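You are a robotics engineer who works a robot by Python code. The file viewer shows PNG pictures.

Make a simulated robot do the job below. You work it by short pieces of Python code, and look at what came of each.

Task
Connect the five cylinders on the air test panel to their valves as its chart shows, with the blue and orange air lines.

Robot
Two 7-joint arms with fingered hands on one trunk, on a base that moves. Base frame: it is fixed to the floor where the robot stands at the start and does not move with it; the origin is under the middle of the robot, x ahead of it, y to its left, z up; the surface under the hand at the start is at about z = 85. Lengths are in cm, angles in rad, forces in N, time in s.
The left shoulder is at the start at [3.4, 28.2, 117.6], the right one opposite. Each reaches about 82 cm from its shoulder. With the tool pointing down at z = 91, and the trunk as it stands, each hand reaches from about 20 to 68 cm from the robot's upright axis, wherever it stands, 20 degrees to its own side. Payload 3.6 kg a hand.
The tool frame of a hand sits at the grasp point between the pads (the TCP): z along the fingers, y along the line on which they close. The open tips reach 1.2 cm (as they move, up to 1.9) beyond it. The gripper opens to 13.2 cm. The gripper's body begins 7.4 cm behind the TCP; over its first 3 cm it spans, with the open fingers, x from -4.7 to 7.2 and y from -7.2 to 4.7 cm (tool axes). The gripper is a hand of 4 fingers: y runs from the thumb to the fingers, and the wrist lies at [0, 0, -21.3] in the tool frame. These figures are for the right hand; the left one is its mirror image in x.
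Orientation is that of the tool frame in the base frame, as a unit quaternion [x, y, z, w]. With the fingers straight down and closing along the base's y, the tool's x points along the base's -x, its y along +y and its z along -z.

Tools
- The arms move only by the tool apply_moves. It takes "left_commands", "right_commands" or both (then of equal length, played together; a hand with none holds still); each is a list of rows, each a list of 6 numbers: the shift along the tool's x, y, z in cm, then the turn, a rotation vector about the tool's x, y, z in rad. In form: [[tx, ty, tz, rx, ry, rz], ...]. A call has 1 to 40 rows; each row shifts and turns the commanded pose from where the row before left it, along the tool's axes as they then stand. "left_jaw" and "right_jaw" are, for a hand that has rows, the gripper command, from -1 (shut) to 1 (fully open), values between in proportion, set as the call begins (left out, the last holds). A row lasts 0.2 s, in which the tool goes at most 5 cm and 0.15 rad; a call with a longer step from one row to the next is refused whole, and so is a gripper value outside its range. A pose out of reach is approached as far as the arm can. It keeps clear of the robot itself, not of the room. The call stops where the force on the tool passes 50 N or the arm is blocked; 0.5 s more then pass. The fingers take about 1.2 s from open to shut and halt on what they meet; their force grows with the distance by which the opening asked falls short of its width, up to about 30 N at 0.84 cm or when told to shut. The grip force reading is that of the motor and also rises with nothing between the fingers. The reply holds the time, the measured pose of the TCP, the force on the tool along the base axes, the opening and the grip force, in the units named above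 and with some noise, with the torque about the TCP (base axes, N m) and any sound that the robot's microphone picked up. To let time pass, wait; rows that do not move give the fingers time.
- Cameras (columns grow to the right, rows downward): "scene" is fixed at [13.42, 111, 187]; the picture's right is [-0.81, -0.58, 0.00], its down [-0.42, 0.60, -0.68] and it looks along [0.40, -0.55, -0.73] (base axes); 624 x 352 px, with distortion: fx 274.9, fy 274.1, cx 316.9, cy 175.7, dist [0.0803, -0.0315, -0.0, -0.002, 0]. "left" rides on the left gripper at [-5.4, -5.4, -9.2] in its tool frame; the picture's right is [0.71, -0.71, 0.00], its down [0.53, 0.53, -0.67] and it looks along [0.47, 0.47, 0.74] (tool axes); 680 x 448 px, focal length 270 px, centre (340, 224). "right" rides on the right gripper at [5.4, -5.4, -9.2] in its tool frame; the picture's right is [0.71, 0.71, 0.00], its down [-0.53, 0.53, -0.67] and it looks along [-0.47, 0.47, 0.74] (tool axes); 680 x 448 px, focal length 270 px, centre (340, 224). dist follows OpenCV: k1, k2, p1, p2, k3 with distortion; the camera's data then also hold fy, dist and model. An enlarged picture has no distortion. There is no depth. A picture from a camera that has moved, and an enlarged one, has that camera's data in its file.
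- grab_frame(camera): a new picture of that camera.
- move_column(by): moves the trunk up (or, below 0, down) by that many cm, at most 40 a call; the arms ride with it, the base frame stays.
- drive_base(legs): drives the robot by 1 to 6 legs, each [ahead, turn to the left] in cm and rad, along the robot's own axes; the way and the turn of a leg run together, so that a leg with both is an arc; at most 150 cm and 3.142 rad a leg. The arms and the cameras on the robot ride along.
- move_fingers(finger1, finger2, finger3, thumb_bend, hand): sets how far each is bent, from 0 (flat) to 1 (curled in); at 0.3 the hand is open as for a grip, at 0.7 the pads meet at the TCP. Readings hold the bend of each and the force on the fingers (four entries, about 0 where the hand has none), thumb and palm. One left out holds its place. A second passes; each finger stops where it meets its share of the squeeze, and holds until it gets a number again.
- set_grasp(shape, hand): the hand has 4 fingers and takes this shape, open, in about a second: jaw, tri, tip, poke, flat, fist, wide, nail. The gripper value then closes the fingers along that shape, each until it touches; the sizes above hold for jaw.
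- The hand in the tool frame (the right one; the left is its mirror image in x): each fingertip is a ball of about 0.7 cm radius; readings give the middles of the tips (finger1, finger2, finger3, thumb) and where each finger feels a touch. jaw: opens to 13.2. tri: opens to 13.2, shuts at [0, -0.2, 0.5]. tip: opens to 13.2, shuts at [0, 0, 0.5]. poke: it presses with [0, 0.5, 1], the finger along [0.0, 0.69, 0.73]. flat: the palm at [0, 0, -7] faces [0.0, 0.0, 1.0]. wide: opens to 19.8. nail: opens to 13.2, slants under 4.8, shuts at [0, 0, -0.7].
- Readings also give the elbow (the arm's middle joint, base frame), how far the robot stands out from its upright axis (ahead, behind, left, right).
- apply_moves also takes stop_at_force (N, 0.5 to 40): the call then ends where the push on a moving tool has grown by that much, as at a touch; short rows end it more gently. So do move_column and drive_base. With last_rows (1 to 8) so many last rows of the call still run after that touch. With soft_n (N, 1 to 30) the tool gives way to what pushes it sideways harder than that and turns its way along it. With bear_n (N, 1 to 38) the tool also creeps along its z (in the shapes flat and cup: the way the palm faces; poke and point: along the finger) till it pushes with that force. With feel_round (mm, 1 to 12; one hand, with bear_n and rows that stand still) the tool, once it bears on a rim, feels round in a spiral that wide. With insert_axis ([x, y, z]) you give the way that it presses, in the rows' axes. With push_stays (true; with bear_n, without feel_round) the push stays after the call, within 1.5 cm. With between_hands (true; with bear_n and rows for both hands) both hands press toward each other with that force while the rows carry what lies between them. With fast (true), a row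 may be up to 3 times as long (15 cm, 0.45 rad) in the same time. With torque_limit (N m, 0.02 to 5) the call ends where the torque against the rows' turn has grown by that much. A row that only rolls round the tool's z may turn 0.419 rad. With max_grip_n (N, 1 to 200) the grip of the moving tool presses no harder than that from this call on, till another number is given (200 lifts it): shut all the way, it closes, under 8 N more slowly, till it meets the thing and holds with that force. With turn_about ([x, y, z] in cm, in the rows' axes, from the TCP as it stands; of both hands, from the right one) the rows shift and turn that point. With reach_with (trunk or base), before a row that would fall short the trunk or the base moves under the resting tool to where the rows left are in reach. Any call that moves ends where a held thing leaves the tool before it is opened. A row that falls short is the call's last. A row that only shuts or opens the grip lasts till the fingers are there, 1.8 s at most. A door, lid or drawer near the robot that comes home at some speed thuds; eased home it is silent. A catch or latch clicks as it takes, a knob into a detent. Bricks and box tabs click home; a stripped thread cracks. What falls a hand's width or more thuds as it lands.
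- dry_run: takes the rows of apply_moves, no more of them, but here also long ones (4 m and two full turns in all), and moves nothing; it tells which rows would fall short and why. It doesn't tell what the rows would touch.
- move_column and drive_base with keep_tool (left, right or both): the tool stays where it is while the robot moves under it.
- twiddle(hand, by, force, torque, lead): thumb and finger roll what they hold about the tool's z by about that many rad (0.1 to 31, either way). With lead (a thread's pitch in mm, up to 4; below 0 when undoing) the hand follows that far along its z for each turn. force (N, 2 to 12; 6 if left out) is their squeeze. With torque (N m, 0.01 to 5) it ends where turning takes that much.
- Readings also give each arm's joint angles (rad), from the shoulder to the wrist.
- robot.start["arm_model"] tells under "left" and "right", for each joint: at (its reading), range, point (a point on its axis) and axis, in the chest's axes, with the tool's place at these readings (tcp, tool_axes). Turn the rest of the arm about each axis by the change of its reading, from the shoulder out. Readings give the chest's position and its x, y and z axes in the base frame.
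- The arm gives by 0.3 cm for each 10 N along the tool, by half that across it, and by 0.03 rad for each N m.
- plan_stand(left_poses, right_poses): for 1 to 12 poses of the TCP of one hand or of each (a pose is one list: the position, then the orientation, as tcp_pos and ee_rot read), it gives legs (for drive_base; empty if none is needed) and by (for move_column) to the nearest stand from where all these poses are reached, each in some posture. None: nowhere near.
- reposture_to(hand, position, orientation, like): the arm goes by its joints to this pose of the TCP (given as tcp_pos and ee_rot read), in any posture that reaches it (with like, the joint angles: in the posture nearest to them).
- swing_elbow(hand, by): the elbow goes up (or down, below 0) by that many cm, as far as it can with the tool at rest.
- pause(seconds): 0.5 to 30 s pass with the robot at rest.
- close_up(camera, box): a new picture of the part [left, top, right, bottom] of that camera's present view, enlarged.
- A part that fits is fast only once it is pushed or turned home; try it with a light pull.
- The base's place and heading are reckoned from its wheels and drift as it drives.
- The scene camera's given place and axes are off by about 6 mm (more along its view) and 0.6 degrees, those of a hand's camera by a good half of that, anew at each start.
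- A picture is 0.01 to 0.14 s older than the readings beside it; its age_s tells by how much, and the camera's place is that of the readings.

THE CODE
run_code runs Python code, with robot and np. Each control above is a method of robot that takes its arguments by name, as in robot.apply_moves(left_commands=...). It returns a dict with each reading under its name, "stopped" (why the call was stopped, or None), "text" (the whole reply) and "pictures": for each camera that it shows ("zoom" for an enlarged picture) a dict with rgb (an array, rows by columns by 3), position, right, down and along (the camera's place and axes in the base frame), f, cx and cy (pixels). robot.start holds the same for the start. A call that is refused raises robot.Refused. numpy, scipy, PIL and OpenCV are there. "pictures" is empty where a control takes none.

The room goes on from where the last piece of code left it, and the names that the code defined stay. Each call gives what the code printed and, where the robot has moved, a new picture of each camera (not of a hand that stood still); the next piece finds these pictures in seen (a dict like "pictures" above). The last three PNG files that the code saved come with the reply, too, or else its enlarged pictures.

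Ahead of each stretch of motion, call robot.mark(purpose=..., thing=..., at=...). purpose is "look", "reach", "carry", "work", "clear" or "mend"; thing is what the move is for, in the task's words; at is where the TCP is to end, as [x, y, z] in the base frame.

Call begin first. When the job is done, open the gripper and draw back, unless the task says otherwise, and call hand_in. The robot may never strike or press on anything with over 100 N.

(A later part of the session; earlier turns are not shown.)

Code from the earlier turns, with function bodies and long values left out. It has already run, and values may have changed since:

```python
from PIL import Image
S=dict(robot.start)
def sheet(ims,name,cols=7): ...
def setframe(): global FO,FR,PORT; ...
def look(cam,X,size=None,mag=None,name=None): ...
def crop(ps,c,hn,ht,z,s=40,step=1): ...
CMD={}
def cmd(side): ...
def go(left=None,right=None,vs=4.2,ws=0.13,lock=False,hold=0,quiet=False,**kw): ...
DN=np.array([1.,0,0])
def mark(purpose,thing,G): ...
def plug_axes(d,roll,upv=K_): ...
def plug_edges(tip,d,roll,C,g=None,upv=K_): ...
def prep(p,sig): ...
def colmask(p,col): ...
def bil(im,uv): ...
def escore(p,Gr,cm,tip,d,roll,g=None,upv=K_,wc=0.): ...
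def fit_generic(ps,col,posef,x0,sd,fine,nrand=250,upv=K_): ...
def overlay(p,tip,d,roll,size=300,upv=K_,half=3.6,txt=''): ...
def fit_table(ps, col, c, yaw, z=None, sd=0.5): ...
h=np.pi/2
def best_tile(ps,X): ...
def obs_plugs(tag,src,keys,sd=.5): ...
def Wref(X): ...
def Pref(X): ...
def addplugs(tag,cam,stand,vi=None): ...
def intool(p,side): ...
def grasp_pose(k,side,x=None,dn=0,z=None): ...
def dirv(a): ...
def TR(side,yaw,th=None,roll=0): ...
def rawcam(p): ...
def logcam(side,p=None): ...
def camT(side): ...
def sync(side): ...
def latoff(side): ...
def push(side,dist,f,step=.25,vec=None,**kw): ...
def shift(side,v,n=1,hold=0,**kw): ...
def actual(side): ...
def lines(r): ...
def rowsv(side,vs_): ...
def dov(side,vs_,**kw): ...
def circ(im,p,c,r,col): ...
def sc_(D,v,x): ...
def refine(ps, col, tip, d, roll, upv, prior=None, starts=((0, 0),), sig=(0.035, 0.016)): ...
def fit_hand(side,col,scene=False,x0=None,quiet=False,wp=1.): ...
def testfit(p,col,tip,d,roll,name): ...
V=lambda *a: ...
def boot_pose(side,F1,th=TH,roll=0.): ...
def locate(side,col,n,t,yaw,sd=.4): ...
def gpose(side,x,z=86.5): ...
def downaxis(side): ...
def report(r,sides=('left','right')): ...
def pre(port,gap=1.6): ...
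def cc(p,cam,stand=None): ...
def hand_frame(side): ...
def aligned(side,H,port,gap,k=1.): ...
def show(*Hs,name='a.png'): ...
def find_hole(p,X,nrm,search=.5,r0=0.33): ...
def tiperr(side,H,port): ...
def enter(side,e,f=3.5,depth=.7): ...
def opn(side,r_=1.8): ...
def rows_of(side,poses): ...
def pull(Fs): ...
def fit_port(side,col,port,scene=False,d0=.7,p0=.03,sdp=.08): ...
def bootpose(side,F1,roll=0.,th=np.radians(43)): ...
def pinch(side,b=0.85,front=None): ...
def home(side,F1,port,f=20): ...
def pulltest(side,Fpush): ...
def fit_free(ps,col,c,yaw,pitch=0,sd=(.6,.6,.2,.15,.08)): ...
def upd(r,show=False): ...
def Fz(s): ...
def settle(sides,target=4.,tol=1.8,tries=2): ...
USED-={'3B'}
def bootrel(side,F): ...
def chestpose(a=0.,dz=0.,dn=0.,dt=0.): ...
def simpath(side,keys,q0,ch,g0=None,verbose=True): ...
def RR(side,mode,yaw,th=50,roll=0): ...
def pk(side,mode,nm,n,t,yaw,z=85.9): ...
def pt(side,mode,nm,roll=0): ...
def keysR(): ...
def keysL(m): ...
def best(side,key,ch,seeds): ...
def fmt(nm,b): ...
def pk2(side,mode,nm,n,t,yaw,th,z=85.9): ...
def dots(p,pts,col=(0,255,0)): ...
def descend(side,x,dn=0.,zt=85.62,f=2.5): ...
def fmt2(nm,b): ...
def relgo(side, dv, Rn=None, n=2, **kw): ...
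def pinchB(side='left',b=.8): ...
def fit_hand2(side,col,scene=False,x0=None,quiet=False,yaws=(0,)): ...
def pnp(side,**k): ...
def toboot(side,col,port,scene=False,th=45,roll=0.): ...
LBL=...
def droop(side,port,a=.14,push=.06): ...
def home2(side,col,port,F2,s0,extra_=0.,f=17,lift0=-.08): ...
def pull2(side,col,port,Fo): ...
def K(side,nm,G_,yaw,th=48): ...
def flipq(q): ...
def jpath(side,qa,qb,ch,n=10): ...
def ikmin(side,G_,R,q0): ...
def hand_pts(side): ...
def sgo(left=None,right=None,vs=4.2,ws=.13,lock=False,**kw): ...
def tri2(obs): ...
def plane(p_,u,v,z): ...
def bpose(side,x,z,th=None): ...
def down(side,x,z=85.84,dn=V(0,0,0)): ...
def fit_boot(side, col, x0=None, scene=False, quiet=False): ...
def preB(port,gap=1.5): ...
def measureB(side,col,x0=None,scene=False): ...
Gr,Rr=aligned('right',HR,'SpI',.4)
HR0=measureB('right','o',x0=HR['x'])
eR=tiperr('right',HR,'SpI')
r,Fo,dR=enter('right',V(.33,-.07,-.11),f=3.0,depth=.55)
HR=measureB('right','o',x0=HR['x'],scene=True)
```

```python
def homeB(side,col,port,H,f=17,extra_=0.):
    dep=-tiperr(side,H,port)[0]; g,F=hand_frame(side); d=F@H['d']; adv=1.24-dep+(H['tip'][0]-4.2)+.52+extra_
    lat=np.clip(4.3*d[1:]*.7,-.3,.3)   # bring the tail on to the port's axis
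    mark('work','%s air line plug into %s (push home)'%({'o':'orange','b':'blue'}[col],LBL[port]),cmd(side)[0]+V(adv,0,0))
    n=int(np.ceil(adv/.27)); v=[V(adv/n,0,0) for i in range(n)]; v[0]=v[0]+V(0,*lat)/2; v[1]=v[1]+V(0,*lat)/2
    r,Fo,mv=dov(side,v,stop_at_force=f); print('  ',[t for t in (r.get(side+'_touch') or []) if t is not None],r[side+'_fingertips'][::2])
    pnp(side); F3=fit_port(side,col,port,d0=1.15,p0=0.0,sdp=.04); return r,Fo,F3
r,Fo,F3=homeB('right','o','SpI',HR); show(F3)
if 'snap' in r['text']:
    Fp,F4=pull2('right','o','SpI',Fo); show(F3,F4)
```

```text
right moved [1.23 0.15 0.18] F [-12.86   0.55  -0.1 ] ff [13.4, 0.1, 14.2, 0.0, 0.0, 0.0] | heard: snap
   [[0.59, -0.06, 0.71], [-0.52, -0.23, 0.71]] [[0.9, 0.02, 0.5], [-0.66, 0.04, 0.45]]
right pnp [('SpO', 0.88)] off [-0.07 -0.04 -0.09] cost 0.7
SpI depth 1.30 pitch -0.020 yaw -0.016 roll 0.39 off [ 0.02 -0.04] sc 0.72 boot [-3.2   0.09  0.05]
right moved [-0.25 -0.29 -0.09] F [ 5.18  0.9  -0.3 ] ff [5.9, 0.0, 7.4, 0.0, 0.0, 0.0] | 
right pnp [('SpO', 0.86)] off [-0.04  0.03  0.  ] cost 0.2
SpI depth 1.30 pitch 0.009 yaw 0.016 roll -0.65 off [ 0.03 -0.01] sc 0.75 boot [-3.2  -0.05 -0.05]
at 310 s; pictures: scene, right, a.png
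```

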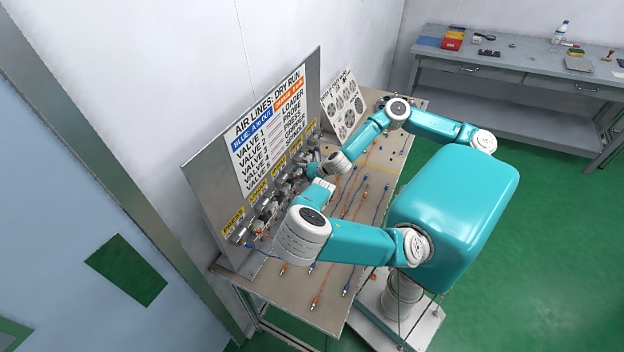

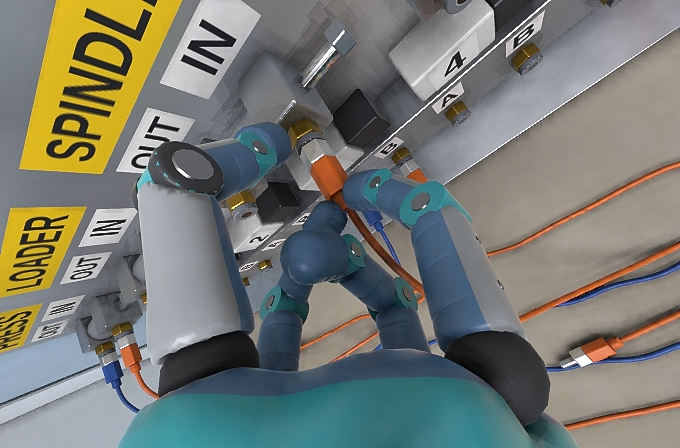

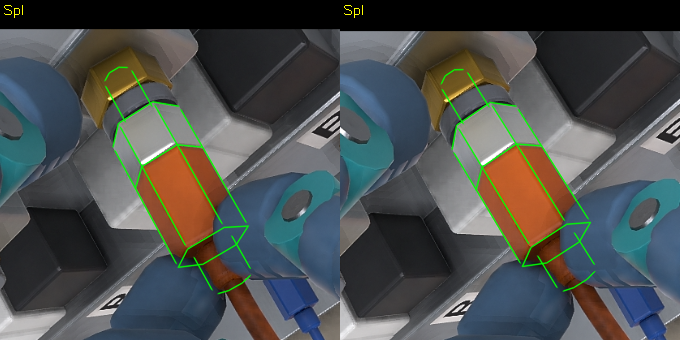

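```python
mark('clear','orange air line in SPINDLE IN',cmd('right')[0]+V(-3,0,3))
r=opn('right',1.55); sync('right'); sync('left')
g=cmd('right')[0]
Gr,Rr=bpose('right',[57.75,7.2,-h],88.0); Gl,Rl=bpose('left',[58.1,62.0,h],92.0)
mark('reach','blue air line for valve 5 (both plugs)',Gr)
wr=[(g+V(-2.6,0,3.2),None),(V(62,30,108),TR('right',-.4)),(V(58,14,97),TR('right',-1.3)),(Gr,Rr)]
wl=[(cmd('left')[0]+V(0,-.5,0),None),(V(56.5,70,106),None),(V(57.3,62,97),Rl),(Gl,Rl)]
r=sgo(wl,wr,lock=True)
if r:
    xr,sc,im=locate('right','b',57.75,7.2,-h,sd=.4); pl=look('left',V(59,60,85.7),14)
    Image.fromarray(im).save('a.png'); Image.fromarray(crop([pl],(59,59),6,8,85.5,s=40,step=1)).save('b.png')
```

```text
>> left joints allow a turn about the tool's z of: [3.142, -2.967] | right joints allow a turn about the tool's z of: [3.491, -2.618]
left G [58.1  59.97 91.97] err [-0.    0.08 -0.03] rot [0.001, 0.004, -0.003] F [-0.46 -0.34 -0.7 ] q [1.847, 0.639, -2.183, 1.944, 1.808, -1.527, 0.134] ff [0.0, 0.1, 0.1, 0.0, 0.1, 0.1] bend [0.63, 1.0, 0.63, 0.5]
right G [57.63  9.24 88.04] err [-0.12 -0.07  0.04] rot [-0.001, -0.009, 0.001] F [-0.43 -0.14  0.3 ] q [1.646, 0.309, -1.946, 1.44, 1.382, -1.681, -0.372] ff [0.0, 0.0, 0.1, 0.0, 0.0, 0.0] bend [0.64, 1.0, 0.64, 0.5]
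right plug [58.    7.47 -1.59] sc 1.00
at 315 s; pictures: scene, right, left, a.png, b.png
```

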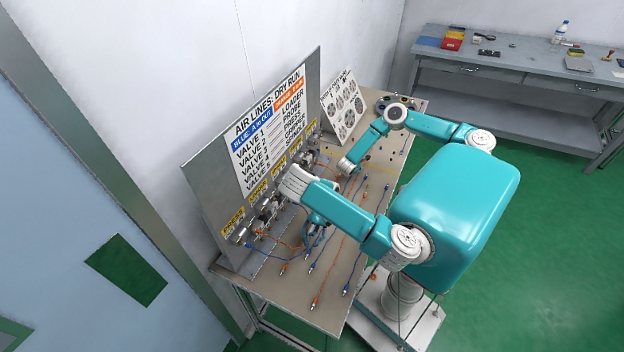

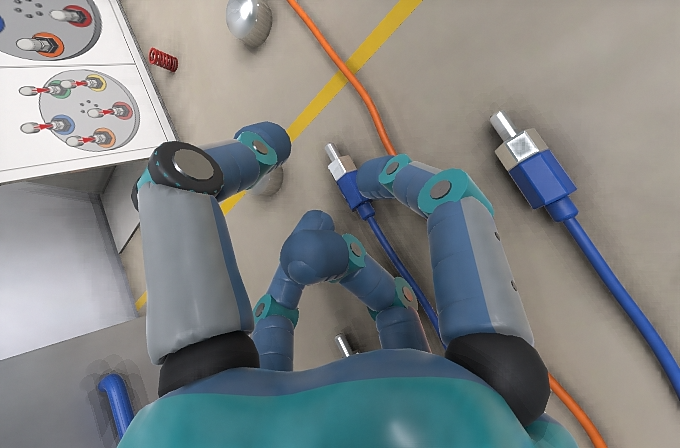

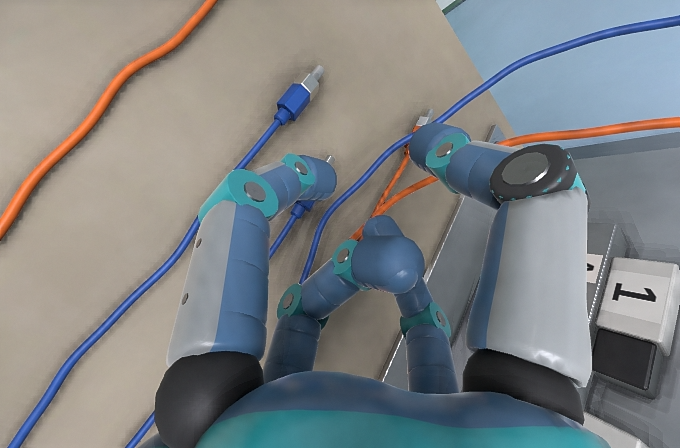

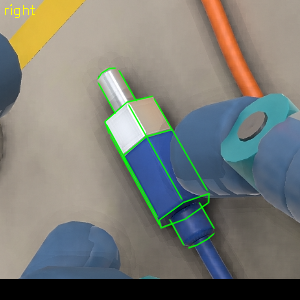

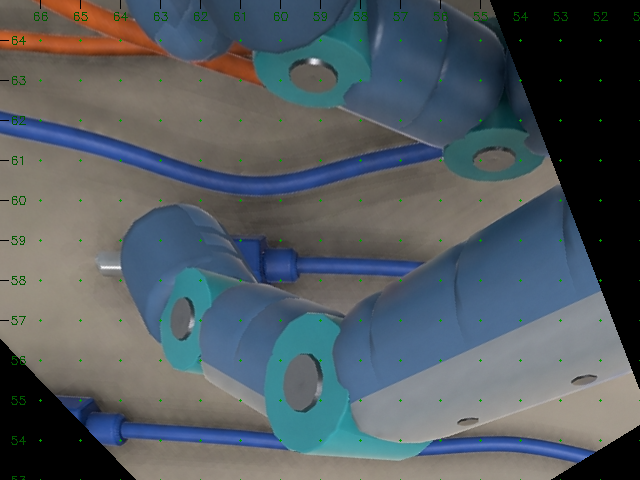

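```python
r=opn('left',1.3); sync('left'); sync('right')
xl=np.array([58.33,62.3,h]); Gl,Rl=bpose('left',xl,86.9); Gr,Rr=bpose('right',xr,86.6)
r=sgo([(Gl+V(-.15,0,0),Rl)],[(Gr,Rr)],vs=2.,quiet=True)
xl,sc,im=locate('left','b',*xl,sd=.25); xr,sc,im2=locate('right','b',*xr,sd=.2); sheet([im,im2],'a.png',2)
pl=look('left',V(59,60,85.7),10); Image.fromarray(crop([pl],(59,60),4,6,85.5,s=50,step=1)).save('b.png')
print(actual('left')[0],bpose('left',xl,85.86)[0],actual('right')[0],bpose('right',xr,85.86)[0])
```

```text
>> left joints allow a turn about the tool's z of: [3.142, -2.967] | right joints allow a turn about the tool's z of: [3.491, -2.618]
left plug [58.2  62.05  1.56] sc 0.89
right plug [58.06  7.38 -1.59] sc 1.05
[58.14 60.21 86.83] [58.17 59.94 85.86] [58.09  9.56 86.66] [58.11  9.49 85.86]
at 317 s; pictures: scene, right, left, a.png, b.png
```

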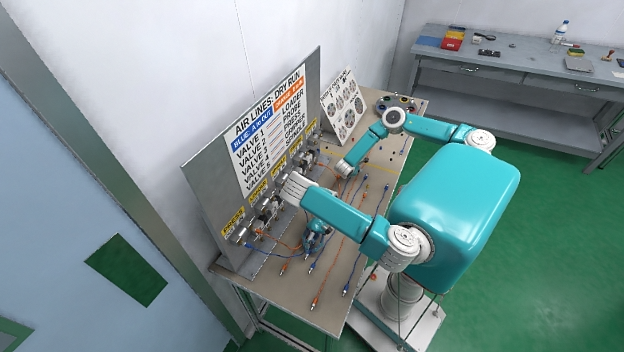

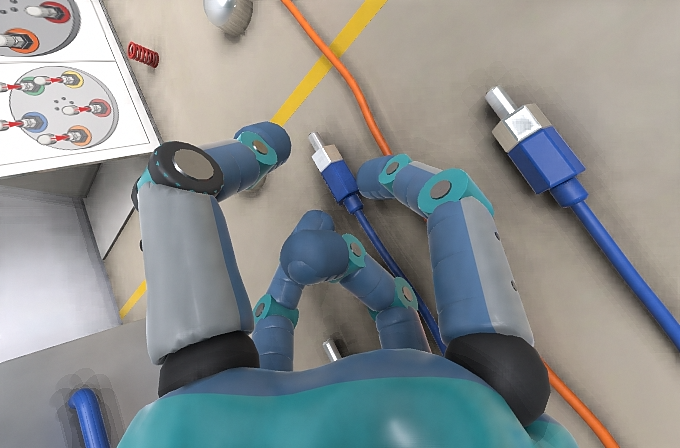

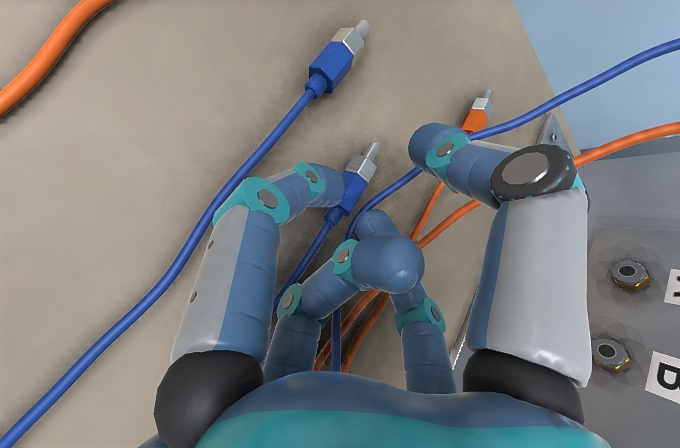

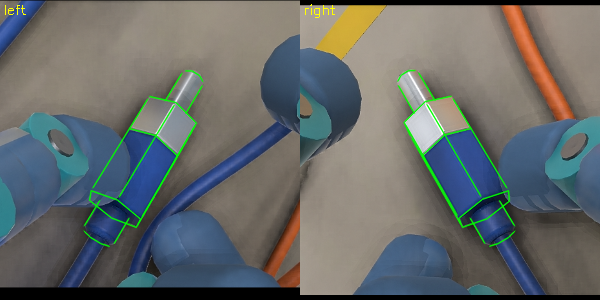

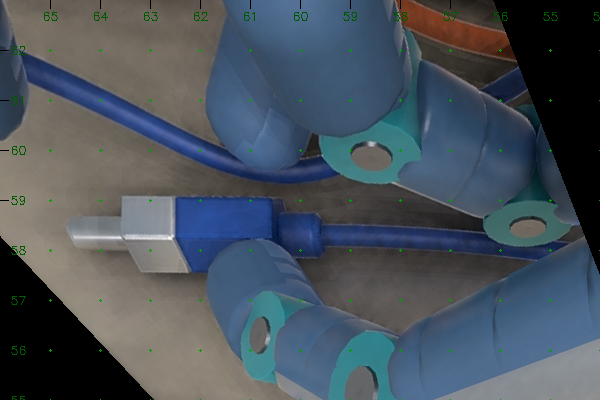

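```python
mark('reach','blue air line for valve 5 (right plug)',bpose('right',xr,85.86)[0])
r,F=down('right',xr,85.85)
if max(r['right_finger forces'])<3 and actual('right')[0][2]<86.0:
    P=pinch('right',.8); sync0=CMD['right']; HR=fit_boot('right','b'); show(HR)
```

```text
right moved [ 0.08 -0.14 -0.81] F [-0.03 -0.23 -0.02] ff [0.6, 0.0, 0.0, 0.1, 0.0, 0.0] | 
  at [58.17  9.42 85.85] target [58.11  9.49 85.85] [[1.63, 0.43, 1.32]]
right pinch tips [[1.35, 0.01, 0.49], [-0.03, 0.03, -0.25]] ff [7.0, 0.1, 6.8, 0.0, 0.1, 0.0] touch [[1.0, 0.11, 0.6], [0.22, 0.26, 0.5]] F [0.73 0.8  0.7 ] 
right boot grip [0.141, -0.222, 0.064, -0.121, 0.223, -0.502] lat exp -0.64 sc 0.77 tip(f,l,u) [4.4  0.51 0.06] tip [58.47  5.09 85.84] d [ 0.2  -0.98  0.06]
at 319 s; pictures: scene, right, a.png
```

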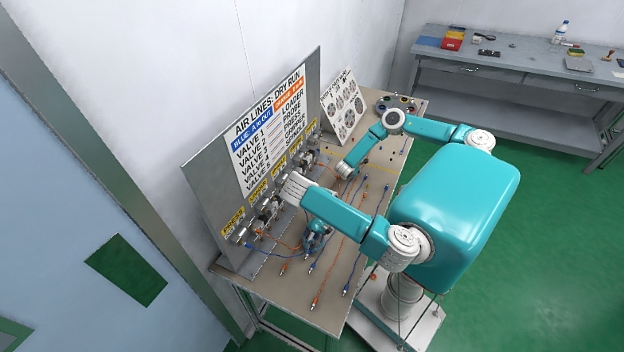

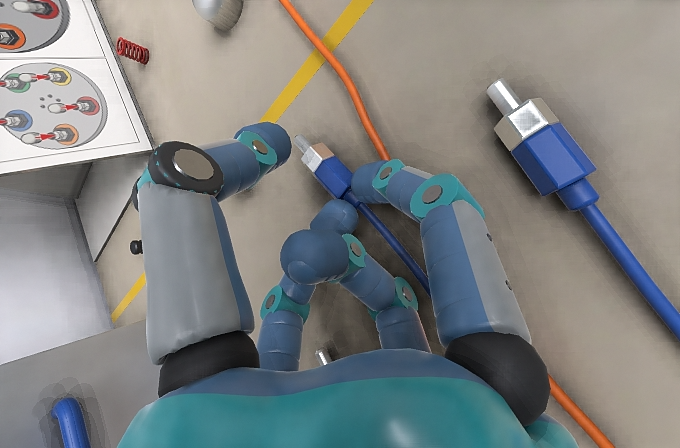

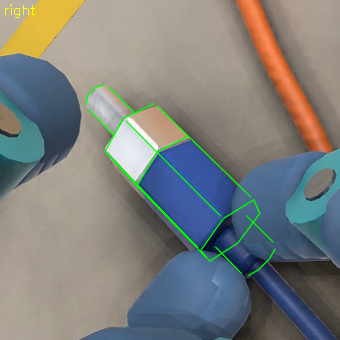

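```python
mark('mend','blue air line for valve 5 (right plug, grip anew)',bpose('right',xr,85.95)[0])
r=opn('right',1.55); print(r['right_finger forces'],r.get('right_touch'))
xr,sc,im=locate('right','b',58.05,7.3,-1.42,sd=.3); Image.fromarray(im).save('a.png'); print(actual('right')[0],bpose('right',xr,85.93)[0])
```

```text
[2.0, 0.0, 0.1, 0.0, 0.0, 0.1] [[1.55, 0.36, 1.34], None, None, None]
right plug [58.01  7.34 -1.46] sc 1.06
[58.13  9.4  85.85] [57.78  9.44 85.93]
at 321 s; pictures: scene, a.png
```

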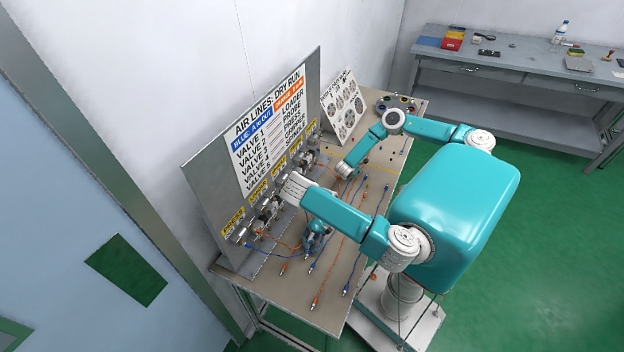

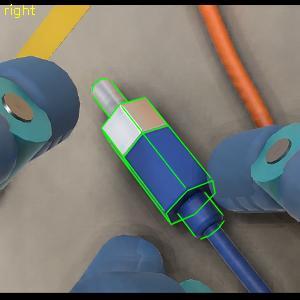

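```python
sync('right'); g,Rc=cmd('right')
r=go(right=[(g+V(-.27,.05,.07),TR('right',-1.52,roll=-.02))],vs=.3,ws=.05,hold=2,quiet=True); report(r,['right'])
if max(r['right_finger forces'])<.3:
    P=pinch('right',.735); HR=fit_boot('right','b'); show(HR)
```

```text
>> right joints allow a turn about the tool's z of: [3.491, -2.618]
right [57.76  9.35 85.9 ] F [-0.15  0.3   0.28] [0.0, 0.1, 0.1, 0.0, 0.0, 0.0] [[1.71, -0.02, 0.43], [-0.03, -1.69, -3.84], [-1.7, -0.05, 0.47], [-0.01, -3.95, 0.46]] None
right pinch tips [[0.83, 0.09, 0.71], [-0.79, -0.01, 0.62]] ff [7.8, 0.0, 7.4, 0.1, 0.0, 0.0] touch [[0.64, -0.08, 0.98], [-0.58, -0.1, 0.99]] F [0.08 1.2  2.5 ] 
right boot grip [0.3, -0.272, 0.017, -0.027, -0.008, 0.013] lat exp -0.02 sc 0.89 tip(f,l,u) [ 4.68 -0.03 -0.2 ] tip [58.07  4.78 85.72] d [ 0.04 -1.    0.02]
at 323 s; pictures: scene, right, a.png
```

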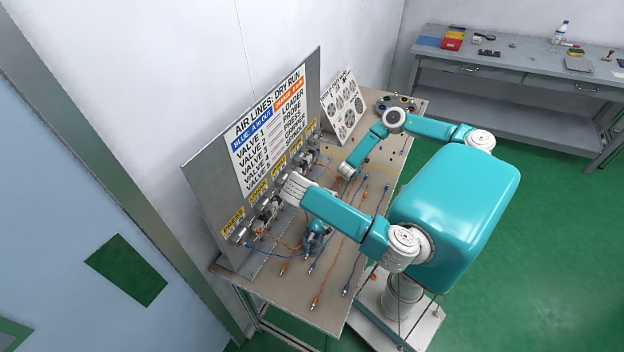

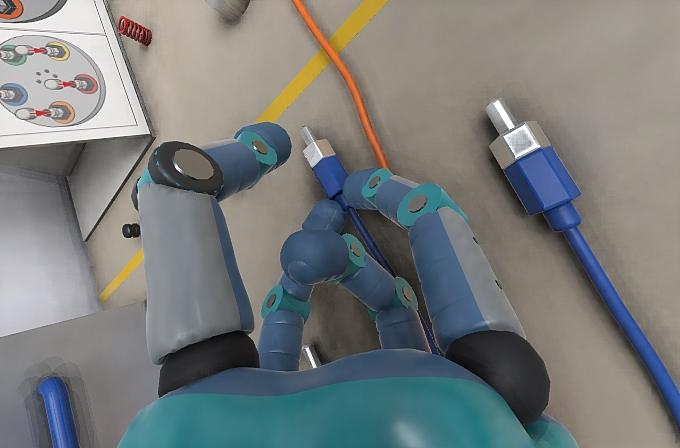

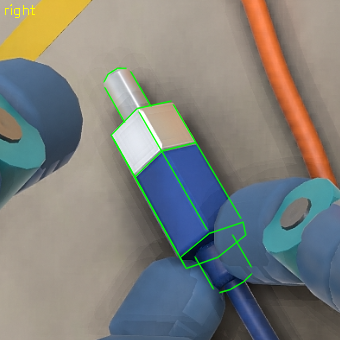

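```python
mark('carry','blue air line for valve 5 (draw its left plug into the open)',V(57.5,3.5,92))
r,F,mv=dov('right',[V(0,0,.2),V(0,0,.4),V(0,-.3,.7),V(0,-.4,.7)]); report(r,['right'])
if not r['stopped']:
    P=pinch('right',.78)
    sync('right'); HR=fit_boot('right','b',x0=HR['x']); show(HR)
```

```text
right moved [-0.13 -0.65  1.91] F [-0.2   0.03 -1.1 ] ff [6.9, 0.1, 6.8, 0.0, 0.1, 0.1] | 
right [57.78  8.71 87.87] F [-0.2   0.03 -1.1 ] [6.9, 0.1, 6.8, 0.0, 0.1, 0.1] [[0.77, 0.0, 0.56], [-0.03, -1.69, -3.84], [-0.91, 0.0, 0.62], [-0.01, -3.95, 0.46]] [[0.51, -0.06, 0.96], None, [-0.55, -0.11, 0.92], None]
right pinch tips [[0.77, 0.0, 0.56], [-0.93, -0.07, 0.51]] ff [6.7, 0.0, 6.5, 0.1, 0.1, 0.0] touch [[0.6, -0.13, 1.01], [-0.64, -0.23, 0.95]] F [ 0.11  0.69 -0.5 ] 
right boot grip [0.269, -0.509, 0.076, -0.023, -0.013, 0.068] lat exp 0.05 sc 0.88 tip(f,l,u) [ 4.64  0.01 -0.18] tip [58.01  4.1  87.7 ] d [ 0.04 -1.    0.08]
at 325 s; pictures: scene, right, a.png
```

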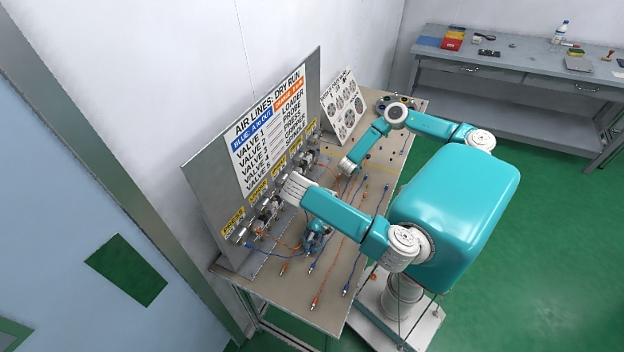

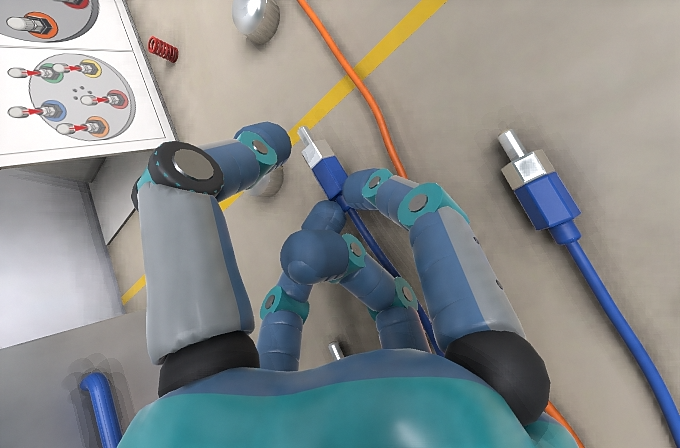

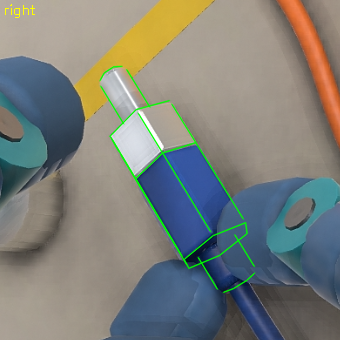

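```python
sync('left'); gl=cmd('left')[0]
r=sgo([(gl+V(-.2,-.8,1.6),None),(V(58.0,52.8,87.6),None)],[(V(57.8,6.5,89),None),(V(57.6,2.6,90.5),None)],vs=2.2,lock=True,quiet=True)
print(S['right_fingertips'][::2],S.get('right_touch'),S['right_finger forces'])
sync('right'); HR=fit_boot('right','b',x0=HR['x'],scene=True); show(HR)
pl=look('left',V(58.2,54.5,85.7),12); Image.fromarray(crop([pl],(59,54),5,7,85.6,s=45,step=1)).save('b.png')
```

```text
>> left joints allow a turn about the tool's z of: [3.142, -2.967] | right joints allow a turn about the tool's z of: [3.665, -2.443]
[[0.77, 0.0, 0.56], [-0.93, -0.07, 0.51]] [[0.6, -0.14, 0.91], None, [-0.62, -0.21, 0.98], None] [6.4, 0.0, 6.6, 0.1, 0.0, 0.0]
right boot grip [0.256, -0.483, 0.078, -0.025, -0.011, 0.051] lat exp 0.05 sc 1.08 tip(f,l,u) [ 4.62 -0.   -0.14] tip [57.9  -2.07 90.4 ] d [ 0.04 -1.    0.08]
at 326 s; pictures: scene, right, left, a.png, b.png
```

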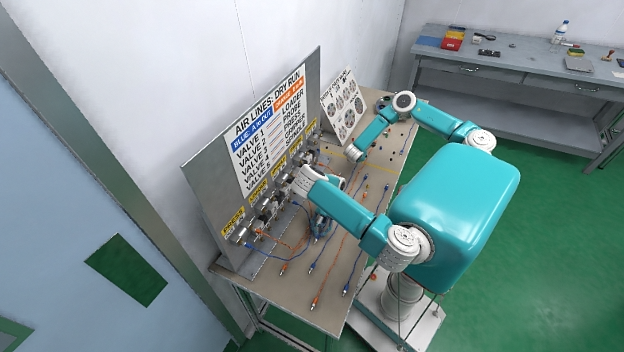

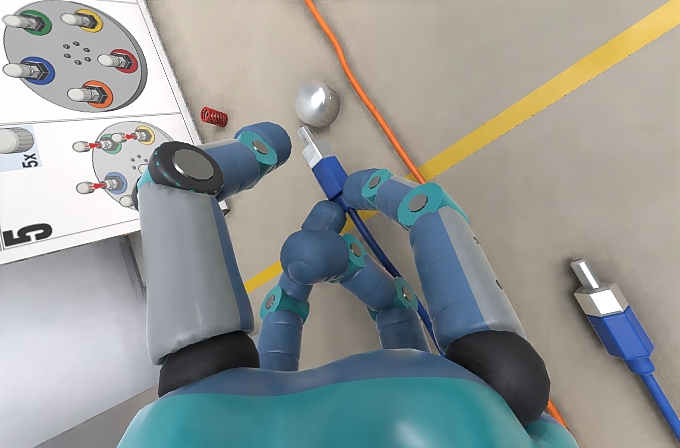

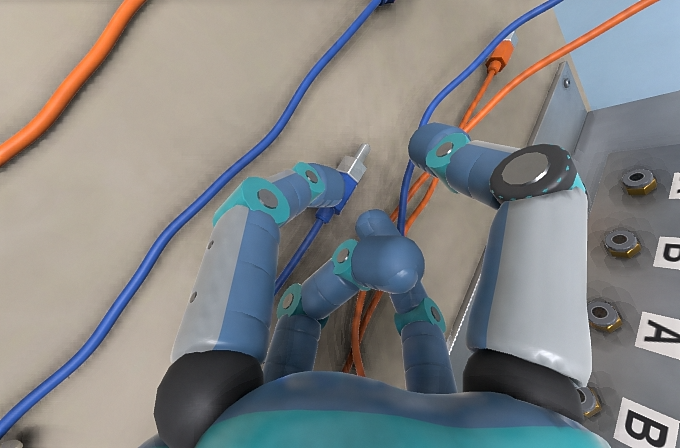

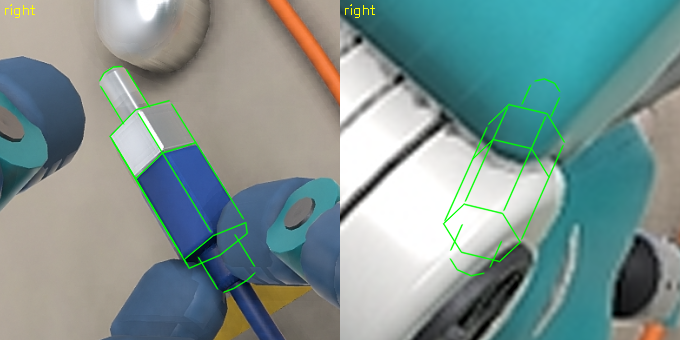

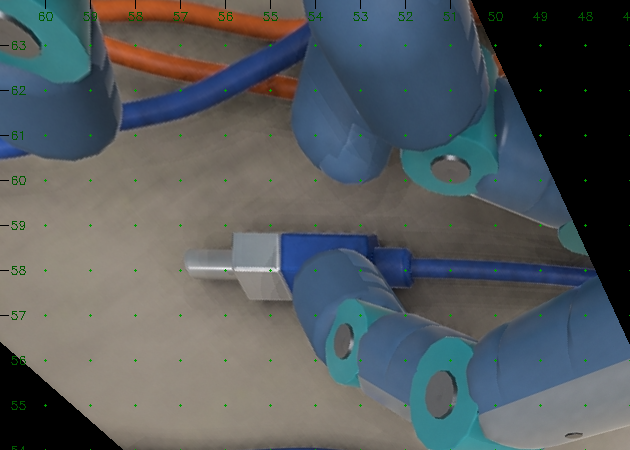

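```python
SB=4.6
mark('reach','blue air line for valve 5 (left plug)',bpose('left',[58.1,54.6,h],85.87)[0])
xl,sc,im=locate('left','b',58.1,54.6,h-.03,sd=.25)
r,F=down('left',xl,85.87)
x2,sc,im2=locate('left','b',*xl,sd=.15); sheet([im,im2],'a.png',2); print(bpose('left',x2,85.87)[0])
```

```text
left plug [58.03 54.4   1.55] sc 0.82
left moved [ 0.01 -0.23 -1.84] F [0.06 0.81 0.81] ff [0.0, 0.0, 1.2, 0.1, 0.0, 0.0] | 
  at [58.03 52.26 85.85] target [57.97 52.07 85.87] [[1.21, 0.44, 1.3]]
left plug [58.02 54.6   1.55] sc 0.86
[57.97 52.27 85.87]
at 327 s; pictures: scene, left, a.png
```

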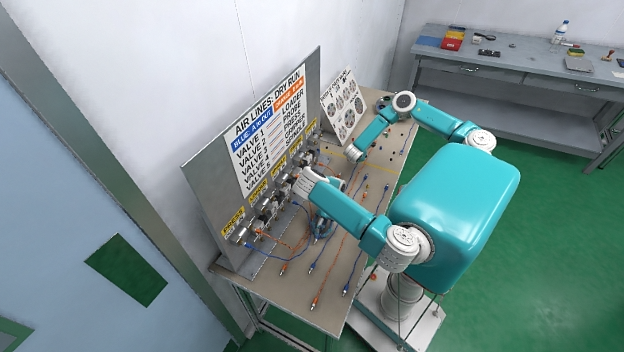

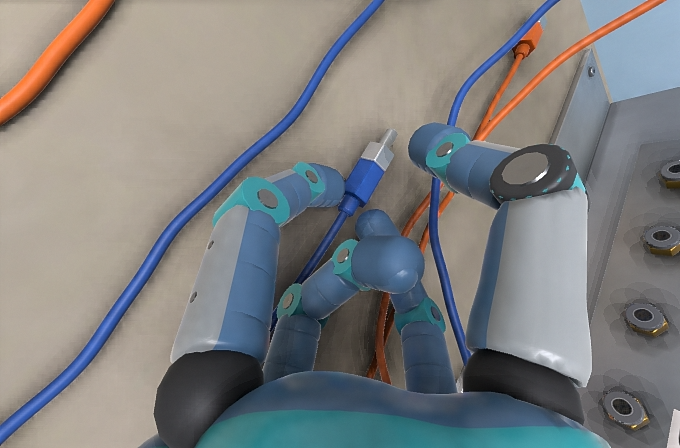

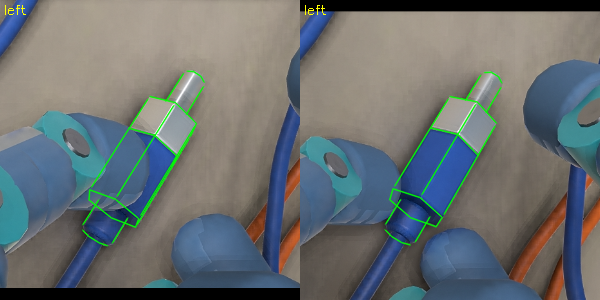

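```python
r,F,mv=dov('left',[V(0,0,.06)])
P=pinch('left',.735); HL=fit_boot('left','b'); show(HL)
if P['f']>4 and abs(S['left_fingertips'][0][0]+S['left_fingertips'][2][0])<.7:
    r,F,mv=dov('left',[V(0,0,.2),V(0,0,.4),V(-.2,0,.7),V(-.3,0,.7)])
    if not r['stopped']:
        P=pinch('left',.78); sync('left'); HL2=fit_boot('left','b',x0=HL['x']); show(HL,HL2); HL=HL2
```

```text
left moved [-0.09  0.08  0.12] F [ 0.43 -0.47  0.8 ] ff [0.0, 0.0, 0.0, 0.1, 0.1, 0.0] | 
left pinch tips [[-0.89, 0.01, 0.48], [0.8, -0.02, 0.56]] ff [6.9, 0.1, 7.2, 0.1, 0.0, 0.0] touch [[-0.64, -0.24, 0.89], [0.65, -0.25, 0.99]] F [-0.45 -0.94  1.1 ] 
left boot grip [0.053, -0.141, 0.018, -0.043, 0.006, 0.014] lat exp 0.02 sc 0.81 tip(f,l,u) [ 4.65  0.04 -0.06] tip [57.89 57.03 85.79] d [-0.01  1.    0.02]
left moved [-0.34 -0.1   1.82] F [ 0.99 -0.15  0.  ] ff [6.8, 0.0, 6.7, 0.1, 0.0, 0.0] | 
left pinch tips [[-0.89, 0.01, 0.48], [0.9, 0.04, 0.51]] ff [7.8, 0.0, 7.8, 0.0, 0.1, 0.0] touch [[-0.59, -0.22, 0.9], [0.51, -0.23, 1.04]] F [ 0.56  1.03 -0.8 ] 
left boot grip [0.046, -0.187, 0.026, -0.042, 0.012, -0.036] lat exp 0.02 sc 0.71 tip(f,l,u) [ 4.64  0.02 -0.07] tip [57.51 56.88 87.69] d [-0.01  1.    0.03]
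at 331 s; pictures: scene, left, a.png
```

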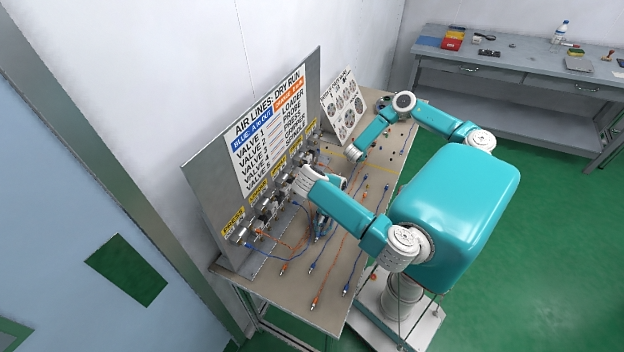

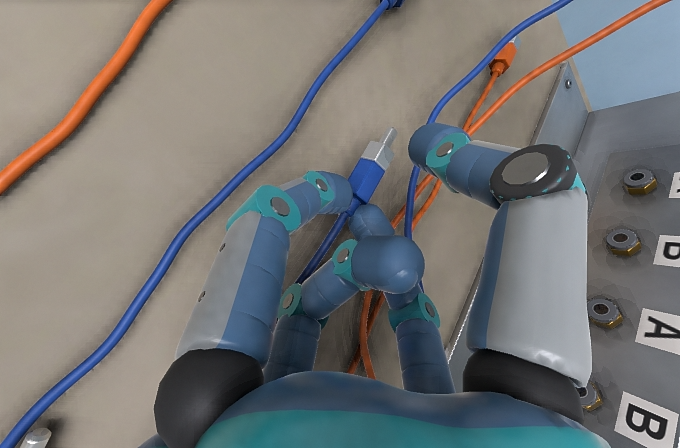

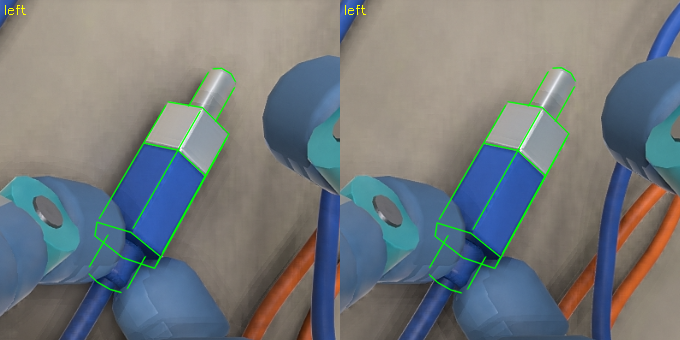

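```python
sync('left'); sync('right')
wl=[(V(52.5,52,93.5),None),(V(57,50,102),TR('left',1.1)),(V(64,48,105),TR('left',.45)),(V(67,47.5,105),TR('left',.05)),(preB('SpO',1.5),TR('left',0))]
wr=[(V(52,3,94.5),None),(V(56.5,7,102),TR('right',-1.15)),(V(64,16,102),TR('right',-.55)),(V(67,23.5,97),TR('right',-.1)),(preB('5A',1.5)+V(0,0,.1),TR('right',0,np.radians(45)))]
mark('carry','blue air line to valve 5 port A and SPINDLE OUT',preB('5A'))
r=sgo(wl,wr,vs=3.2,ws=.11,lock=True)
if r:
    print(S.get('left_touch'),S.get('right_touch'))
    HL=measureB('left','b',x0=HL['x']); HR=measureB('right','b',x0=HR['x']); show(HL,HR)
```

```text
>> left joints allow a turn about the tool's z of: [2.443, -4.538] | right joints allow a turn about the tool's z of: [5.236, -1.396]
left G [ 68.49  47.4  104.75] err [-0.   -0.01  0.01] rot [-0.001, -0.001, 0.003] F [ 1.2  -0.08 -0.4 ] q [2.108, 0.96, -2.014, 2.32, 0.976, -1.311, -0.932] ff [7.5, 0.0, 7.5, 0.0, 0.0, 0.1] bend [0.69, 1.0, 0.69, 0.5]
right G [68.42 24.64 92.34] err [-0.08 -0.    0.02] rot [0.007, -0.001, 0.002] F [0.44 0.24 0.4 ] q [1.785, 0.466, -1.923, 1.766, 0.714, -0.925, -1.241] ff [5.9, 0.0, 5.8, 0.0, 0.0, 0.1] bend [0.69, 1.0, 0.69, 0.5]
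[[-0.67, -0.24, 0.97], None, [0.56, -0.24, 1.03], None] [[0.64, 0.0, 1.13], None, [-0.58, -0.15, 0.98], None]
left pnp [('SpO', 0.89)] off [-0.05 -0.11 -0.  ] cost 0.7
left boot grip [0.101, -0.329, 0.113, 0.105, -0.004, -0.012] lat exp 0.02 sc 0.90 tip(f,l,u) [ 4.67 -0.03  0.19] tip [ 72.99  47.38 105.01] d [0.99 0.   0.11]
right pnp [('5A', 0.85)] off [ 0.09 -0.02  0.05] cost 0.6
right boot grip [0.04, -0.505, 0.138, -0.036, -0.014, 0.007] lat exp 0.02 sc 0.81 tip(f,l,u) [ 4.6  -0.06  0.13] tip [72.98 24.6  92.11] d [ 1.   -0.01  0.08]
at 337 s; pictures: scene, right, left, a.png
```

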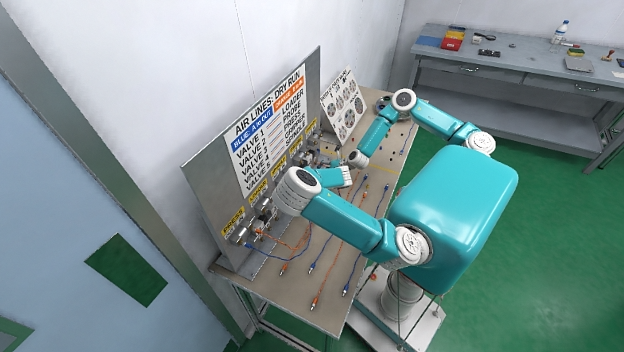

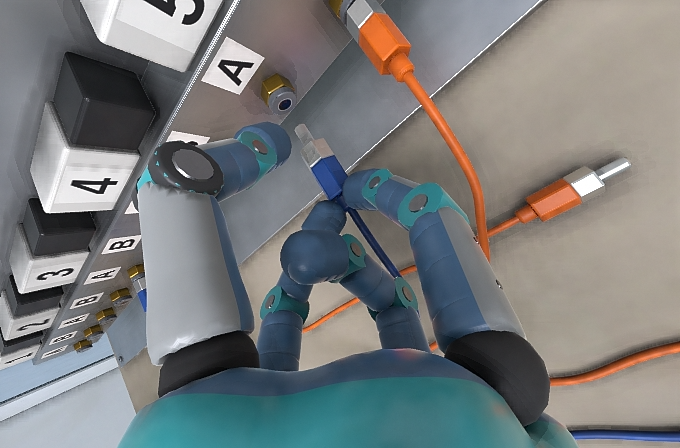

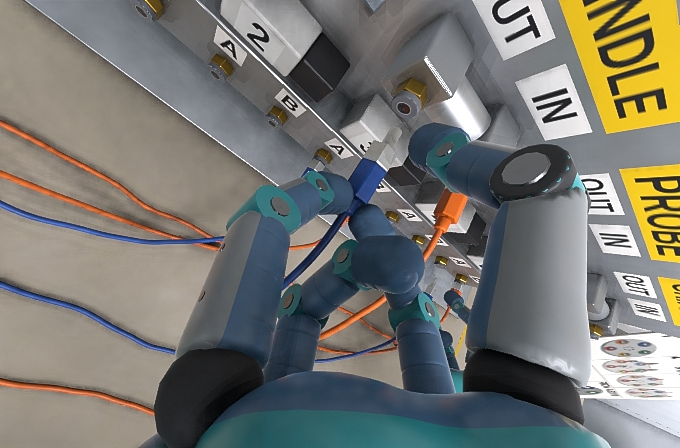

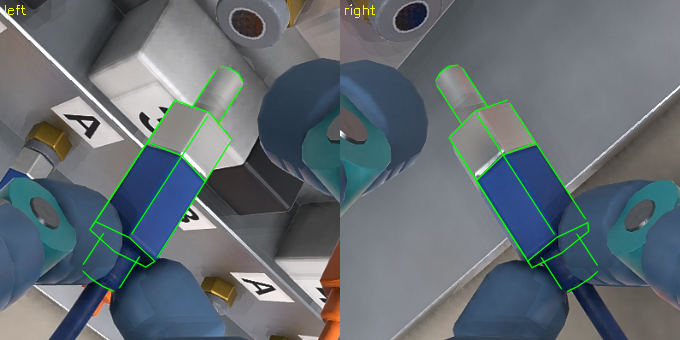

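```python
Gl,Rl=aligned('left',HL,'SpO',.4); Gr,Rr=aligned('right',HR,'5A',.4)
r=go(left=[(Gl,Rl)],right=[(Gr-V(0,0,.06),Rr)],vs=.8,ws=.06,quiet=True); print(S.get('left_touch'),S.get('right_touch'),S['left_finger forces'],S['right_finger forces'])
HL=measureB('left','b',x0=HL['x']); HR=measureB('right','b',x0=HR['x']); eL=tiperr('left',HL,'SpO'); eR=tiperr('right',HR,'5A'); print(eL,eR)
HS=fit_boot('right','b',x0=HR['x'],scene=True); print(tiperr('right',HS,'5A')); show(HL,HS)
```

```text
>> left joints allow a turn about the tool's z of: [2.094, -4.538] | right joints allow a turn about the tool's z of: [5.76, -1.571]
[[-0.62, -0.2, 1.0], None, [0.56, -0.19, 1.06], None] [[0.58, -0.11, 1.04], None, [-0.65, -0.17, 1.11], None] [7.4, 0.1, 7.5, 0.0, 0.0, 0.0] [5.8, 0.0, 5.7, 0.0, 0.1, 0.0]
left pnp [('SpO', 0.89)] off [-0.18 -0.09 -0.03] cost 1.6
left boot grip [0.058, -0.273, 0.113, 0.1, -0.005, 0.017] lat exp 0.01 sc 0.89 tip(f,l,u) [ 4.63 -0.01  0.25] tip [ 74.    47.41 104.68] d [ 1.  0. -0.]
right pnp [('5A', 0.81)] off [-0.03 -0.04 -0.04] cost 0.2
right boot grip [0.075, -0.578, 0.154, -0.024, -0.021, 0.037] lat exp 0.05 sc 0.79 tip(f,l,u) [ 4.62 -0.06  0.13] tip [74.16 24.62 92.05] d [ 1.   -0.01  0.01]
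[ 0.49  0.   -0.09] [0.34 0.03 0.02]
right boot grip [0.146, -0.703, 0.166, -0.013, -0.026, 0.1] lat exp 0.05 sc 1.01 tip(f,l,u) [ 4.68 -0.02  0.06] tip [74.21 24.66 91.97] d [ 1.   -0.01  0.02]
[ 0.29 -0.01  0.1 ]
at 338 s; pictures: scene, right, left, a.png
```

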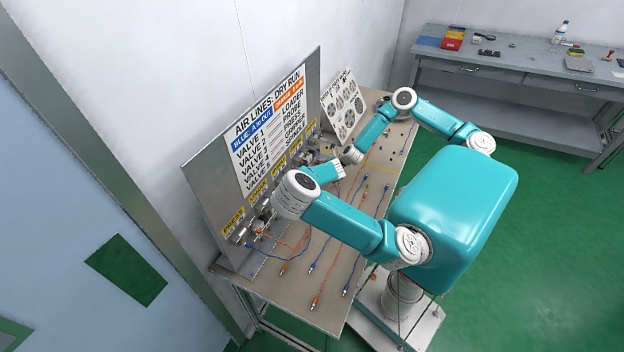

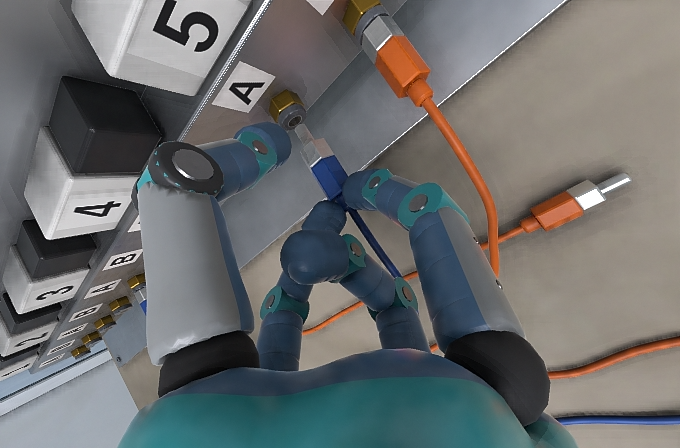

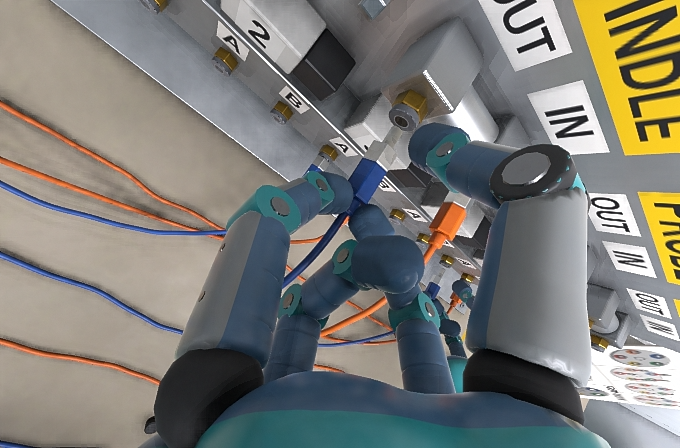

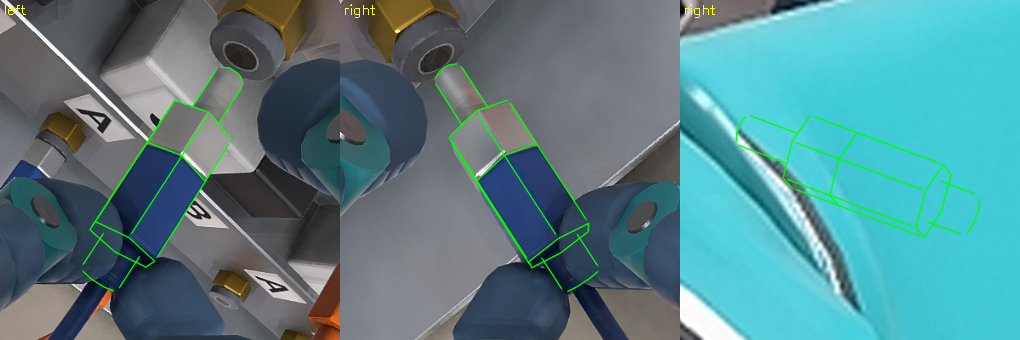

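```python
def insertB(side,col,port,H,e):
    mark('work','%s air line plug into %s'%({'o':'orange','b':'blue'}[col],LBL[port]),cmd(side)[0]+V(2.,0,0))
    r,Fo,d_=enter(side,e,f=3.0,depth=.55)
    USED.add(port); H2=measureB(side,col,x0=H['x']); t=-tiperr(side,H2,port); print('tip rel. port',t); H2['dep']=t[0]; return H2
HR2=insertB('right','b','5A',HR,V(.38,.05,-.03)); show(HR2)
if HR2['dep']>.2:
    r,Fo,F3=homeB('right','b','5A',HR2); show(HR2,F3)
    if 'snap' in r['text']:
        Fp,F4=pull2('right','b','5A',Fo); show(HR2,F3,F4)
```

```text
right moved [ 0.77  0.07 -0.15] F [-2.33 -0.66 -0.4 ] ff [6.7, 0.0, 6.0, 0.0, 0.0, 0.1] | 
  depth by travel 0.39 [[0.62, -0.17, 1.1], [-0.57, -0.17, 0.97]]
right pnp [('4B', 0.81)] off [-0.05  0.02 -0.01] cost 0.2
right boot grip [0.056, -0.581, 0.159, -0.025, -0.036, 0.037] lat exp 0.02 sc 0.74 tip(f,l,u) [ 4.6  -0.13  0.15] tip [74.89 24.67 91.95] d [ 1.   -0.02  0.02]
tip rel. port [ 0.39  0.03 -0.12]
right moved [ 1.31 -0.    0.  ] F [-13.97  -0.09   0.3 ] ff [10.9, 0.0, 11.7, 0.0, 0.1, 0.0] | heard: snap
   [[0.66, -0.11, 1.02], [-0.59, -0.29, 1.0]] [[0.86, -0.02, 0.51], [-0.78, 0.01, 0.43]]
right pnp [('4B', 0.84)] off [-0.24  0.07  0.01] cost 2.1
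5A depth 1.27 pitch -0.029 yaw -0.033 roll 0.18 off [-0.05 -0.06] sc 0.71 boot [-3.22  0.09  0.07]
right moved [-0.65 -0.11  0.16] F [-0.59 -0.45  1.06] ff [0.1, 0.0, 0.1, 0.0, 0.0, 0.0] | stopped in row 5 (right hand): the held thing left the tool; the commanded pose is now the measured one
right pnp [('4B', 0.88)] off [-0.12  0.01 -0.03] cost 0.7
5A depth 1.28 pitch 0.072 yaw -0.027 roll 0.18 off [-0.09  0.05] sc 0.77 boot [-3.21  0.04 -0.28]
at 343 s; pictures: scene, right, a.png
```

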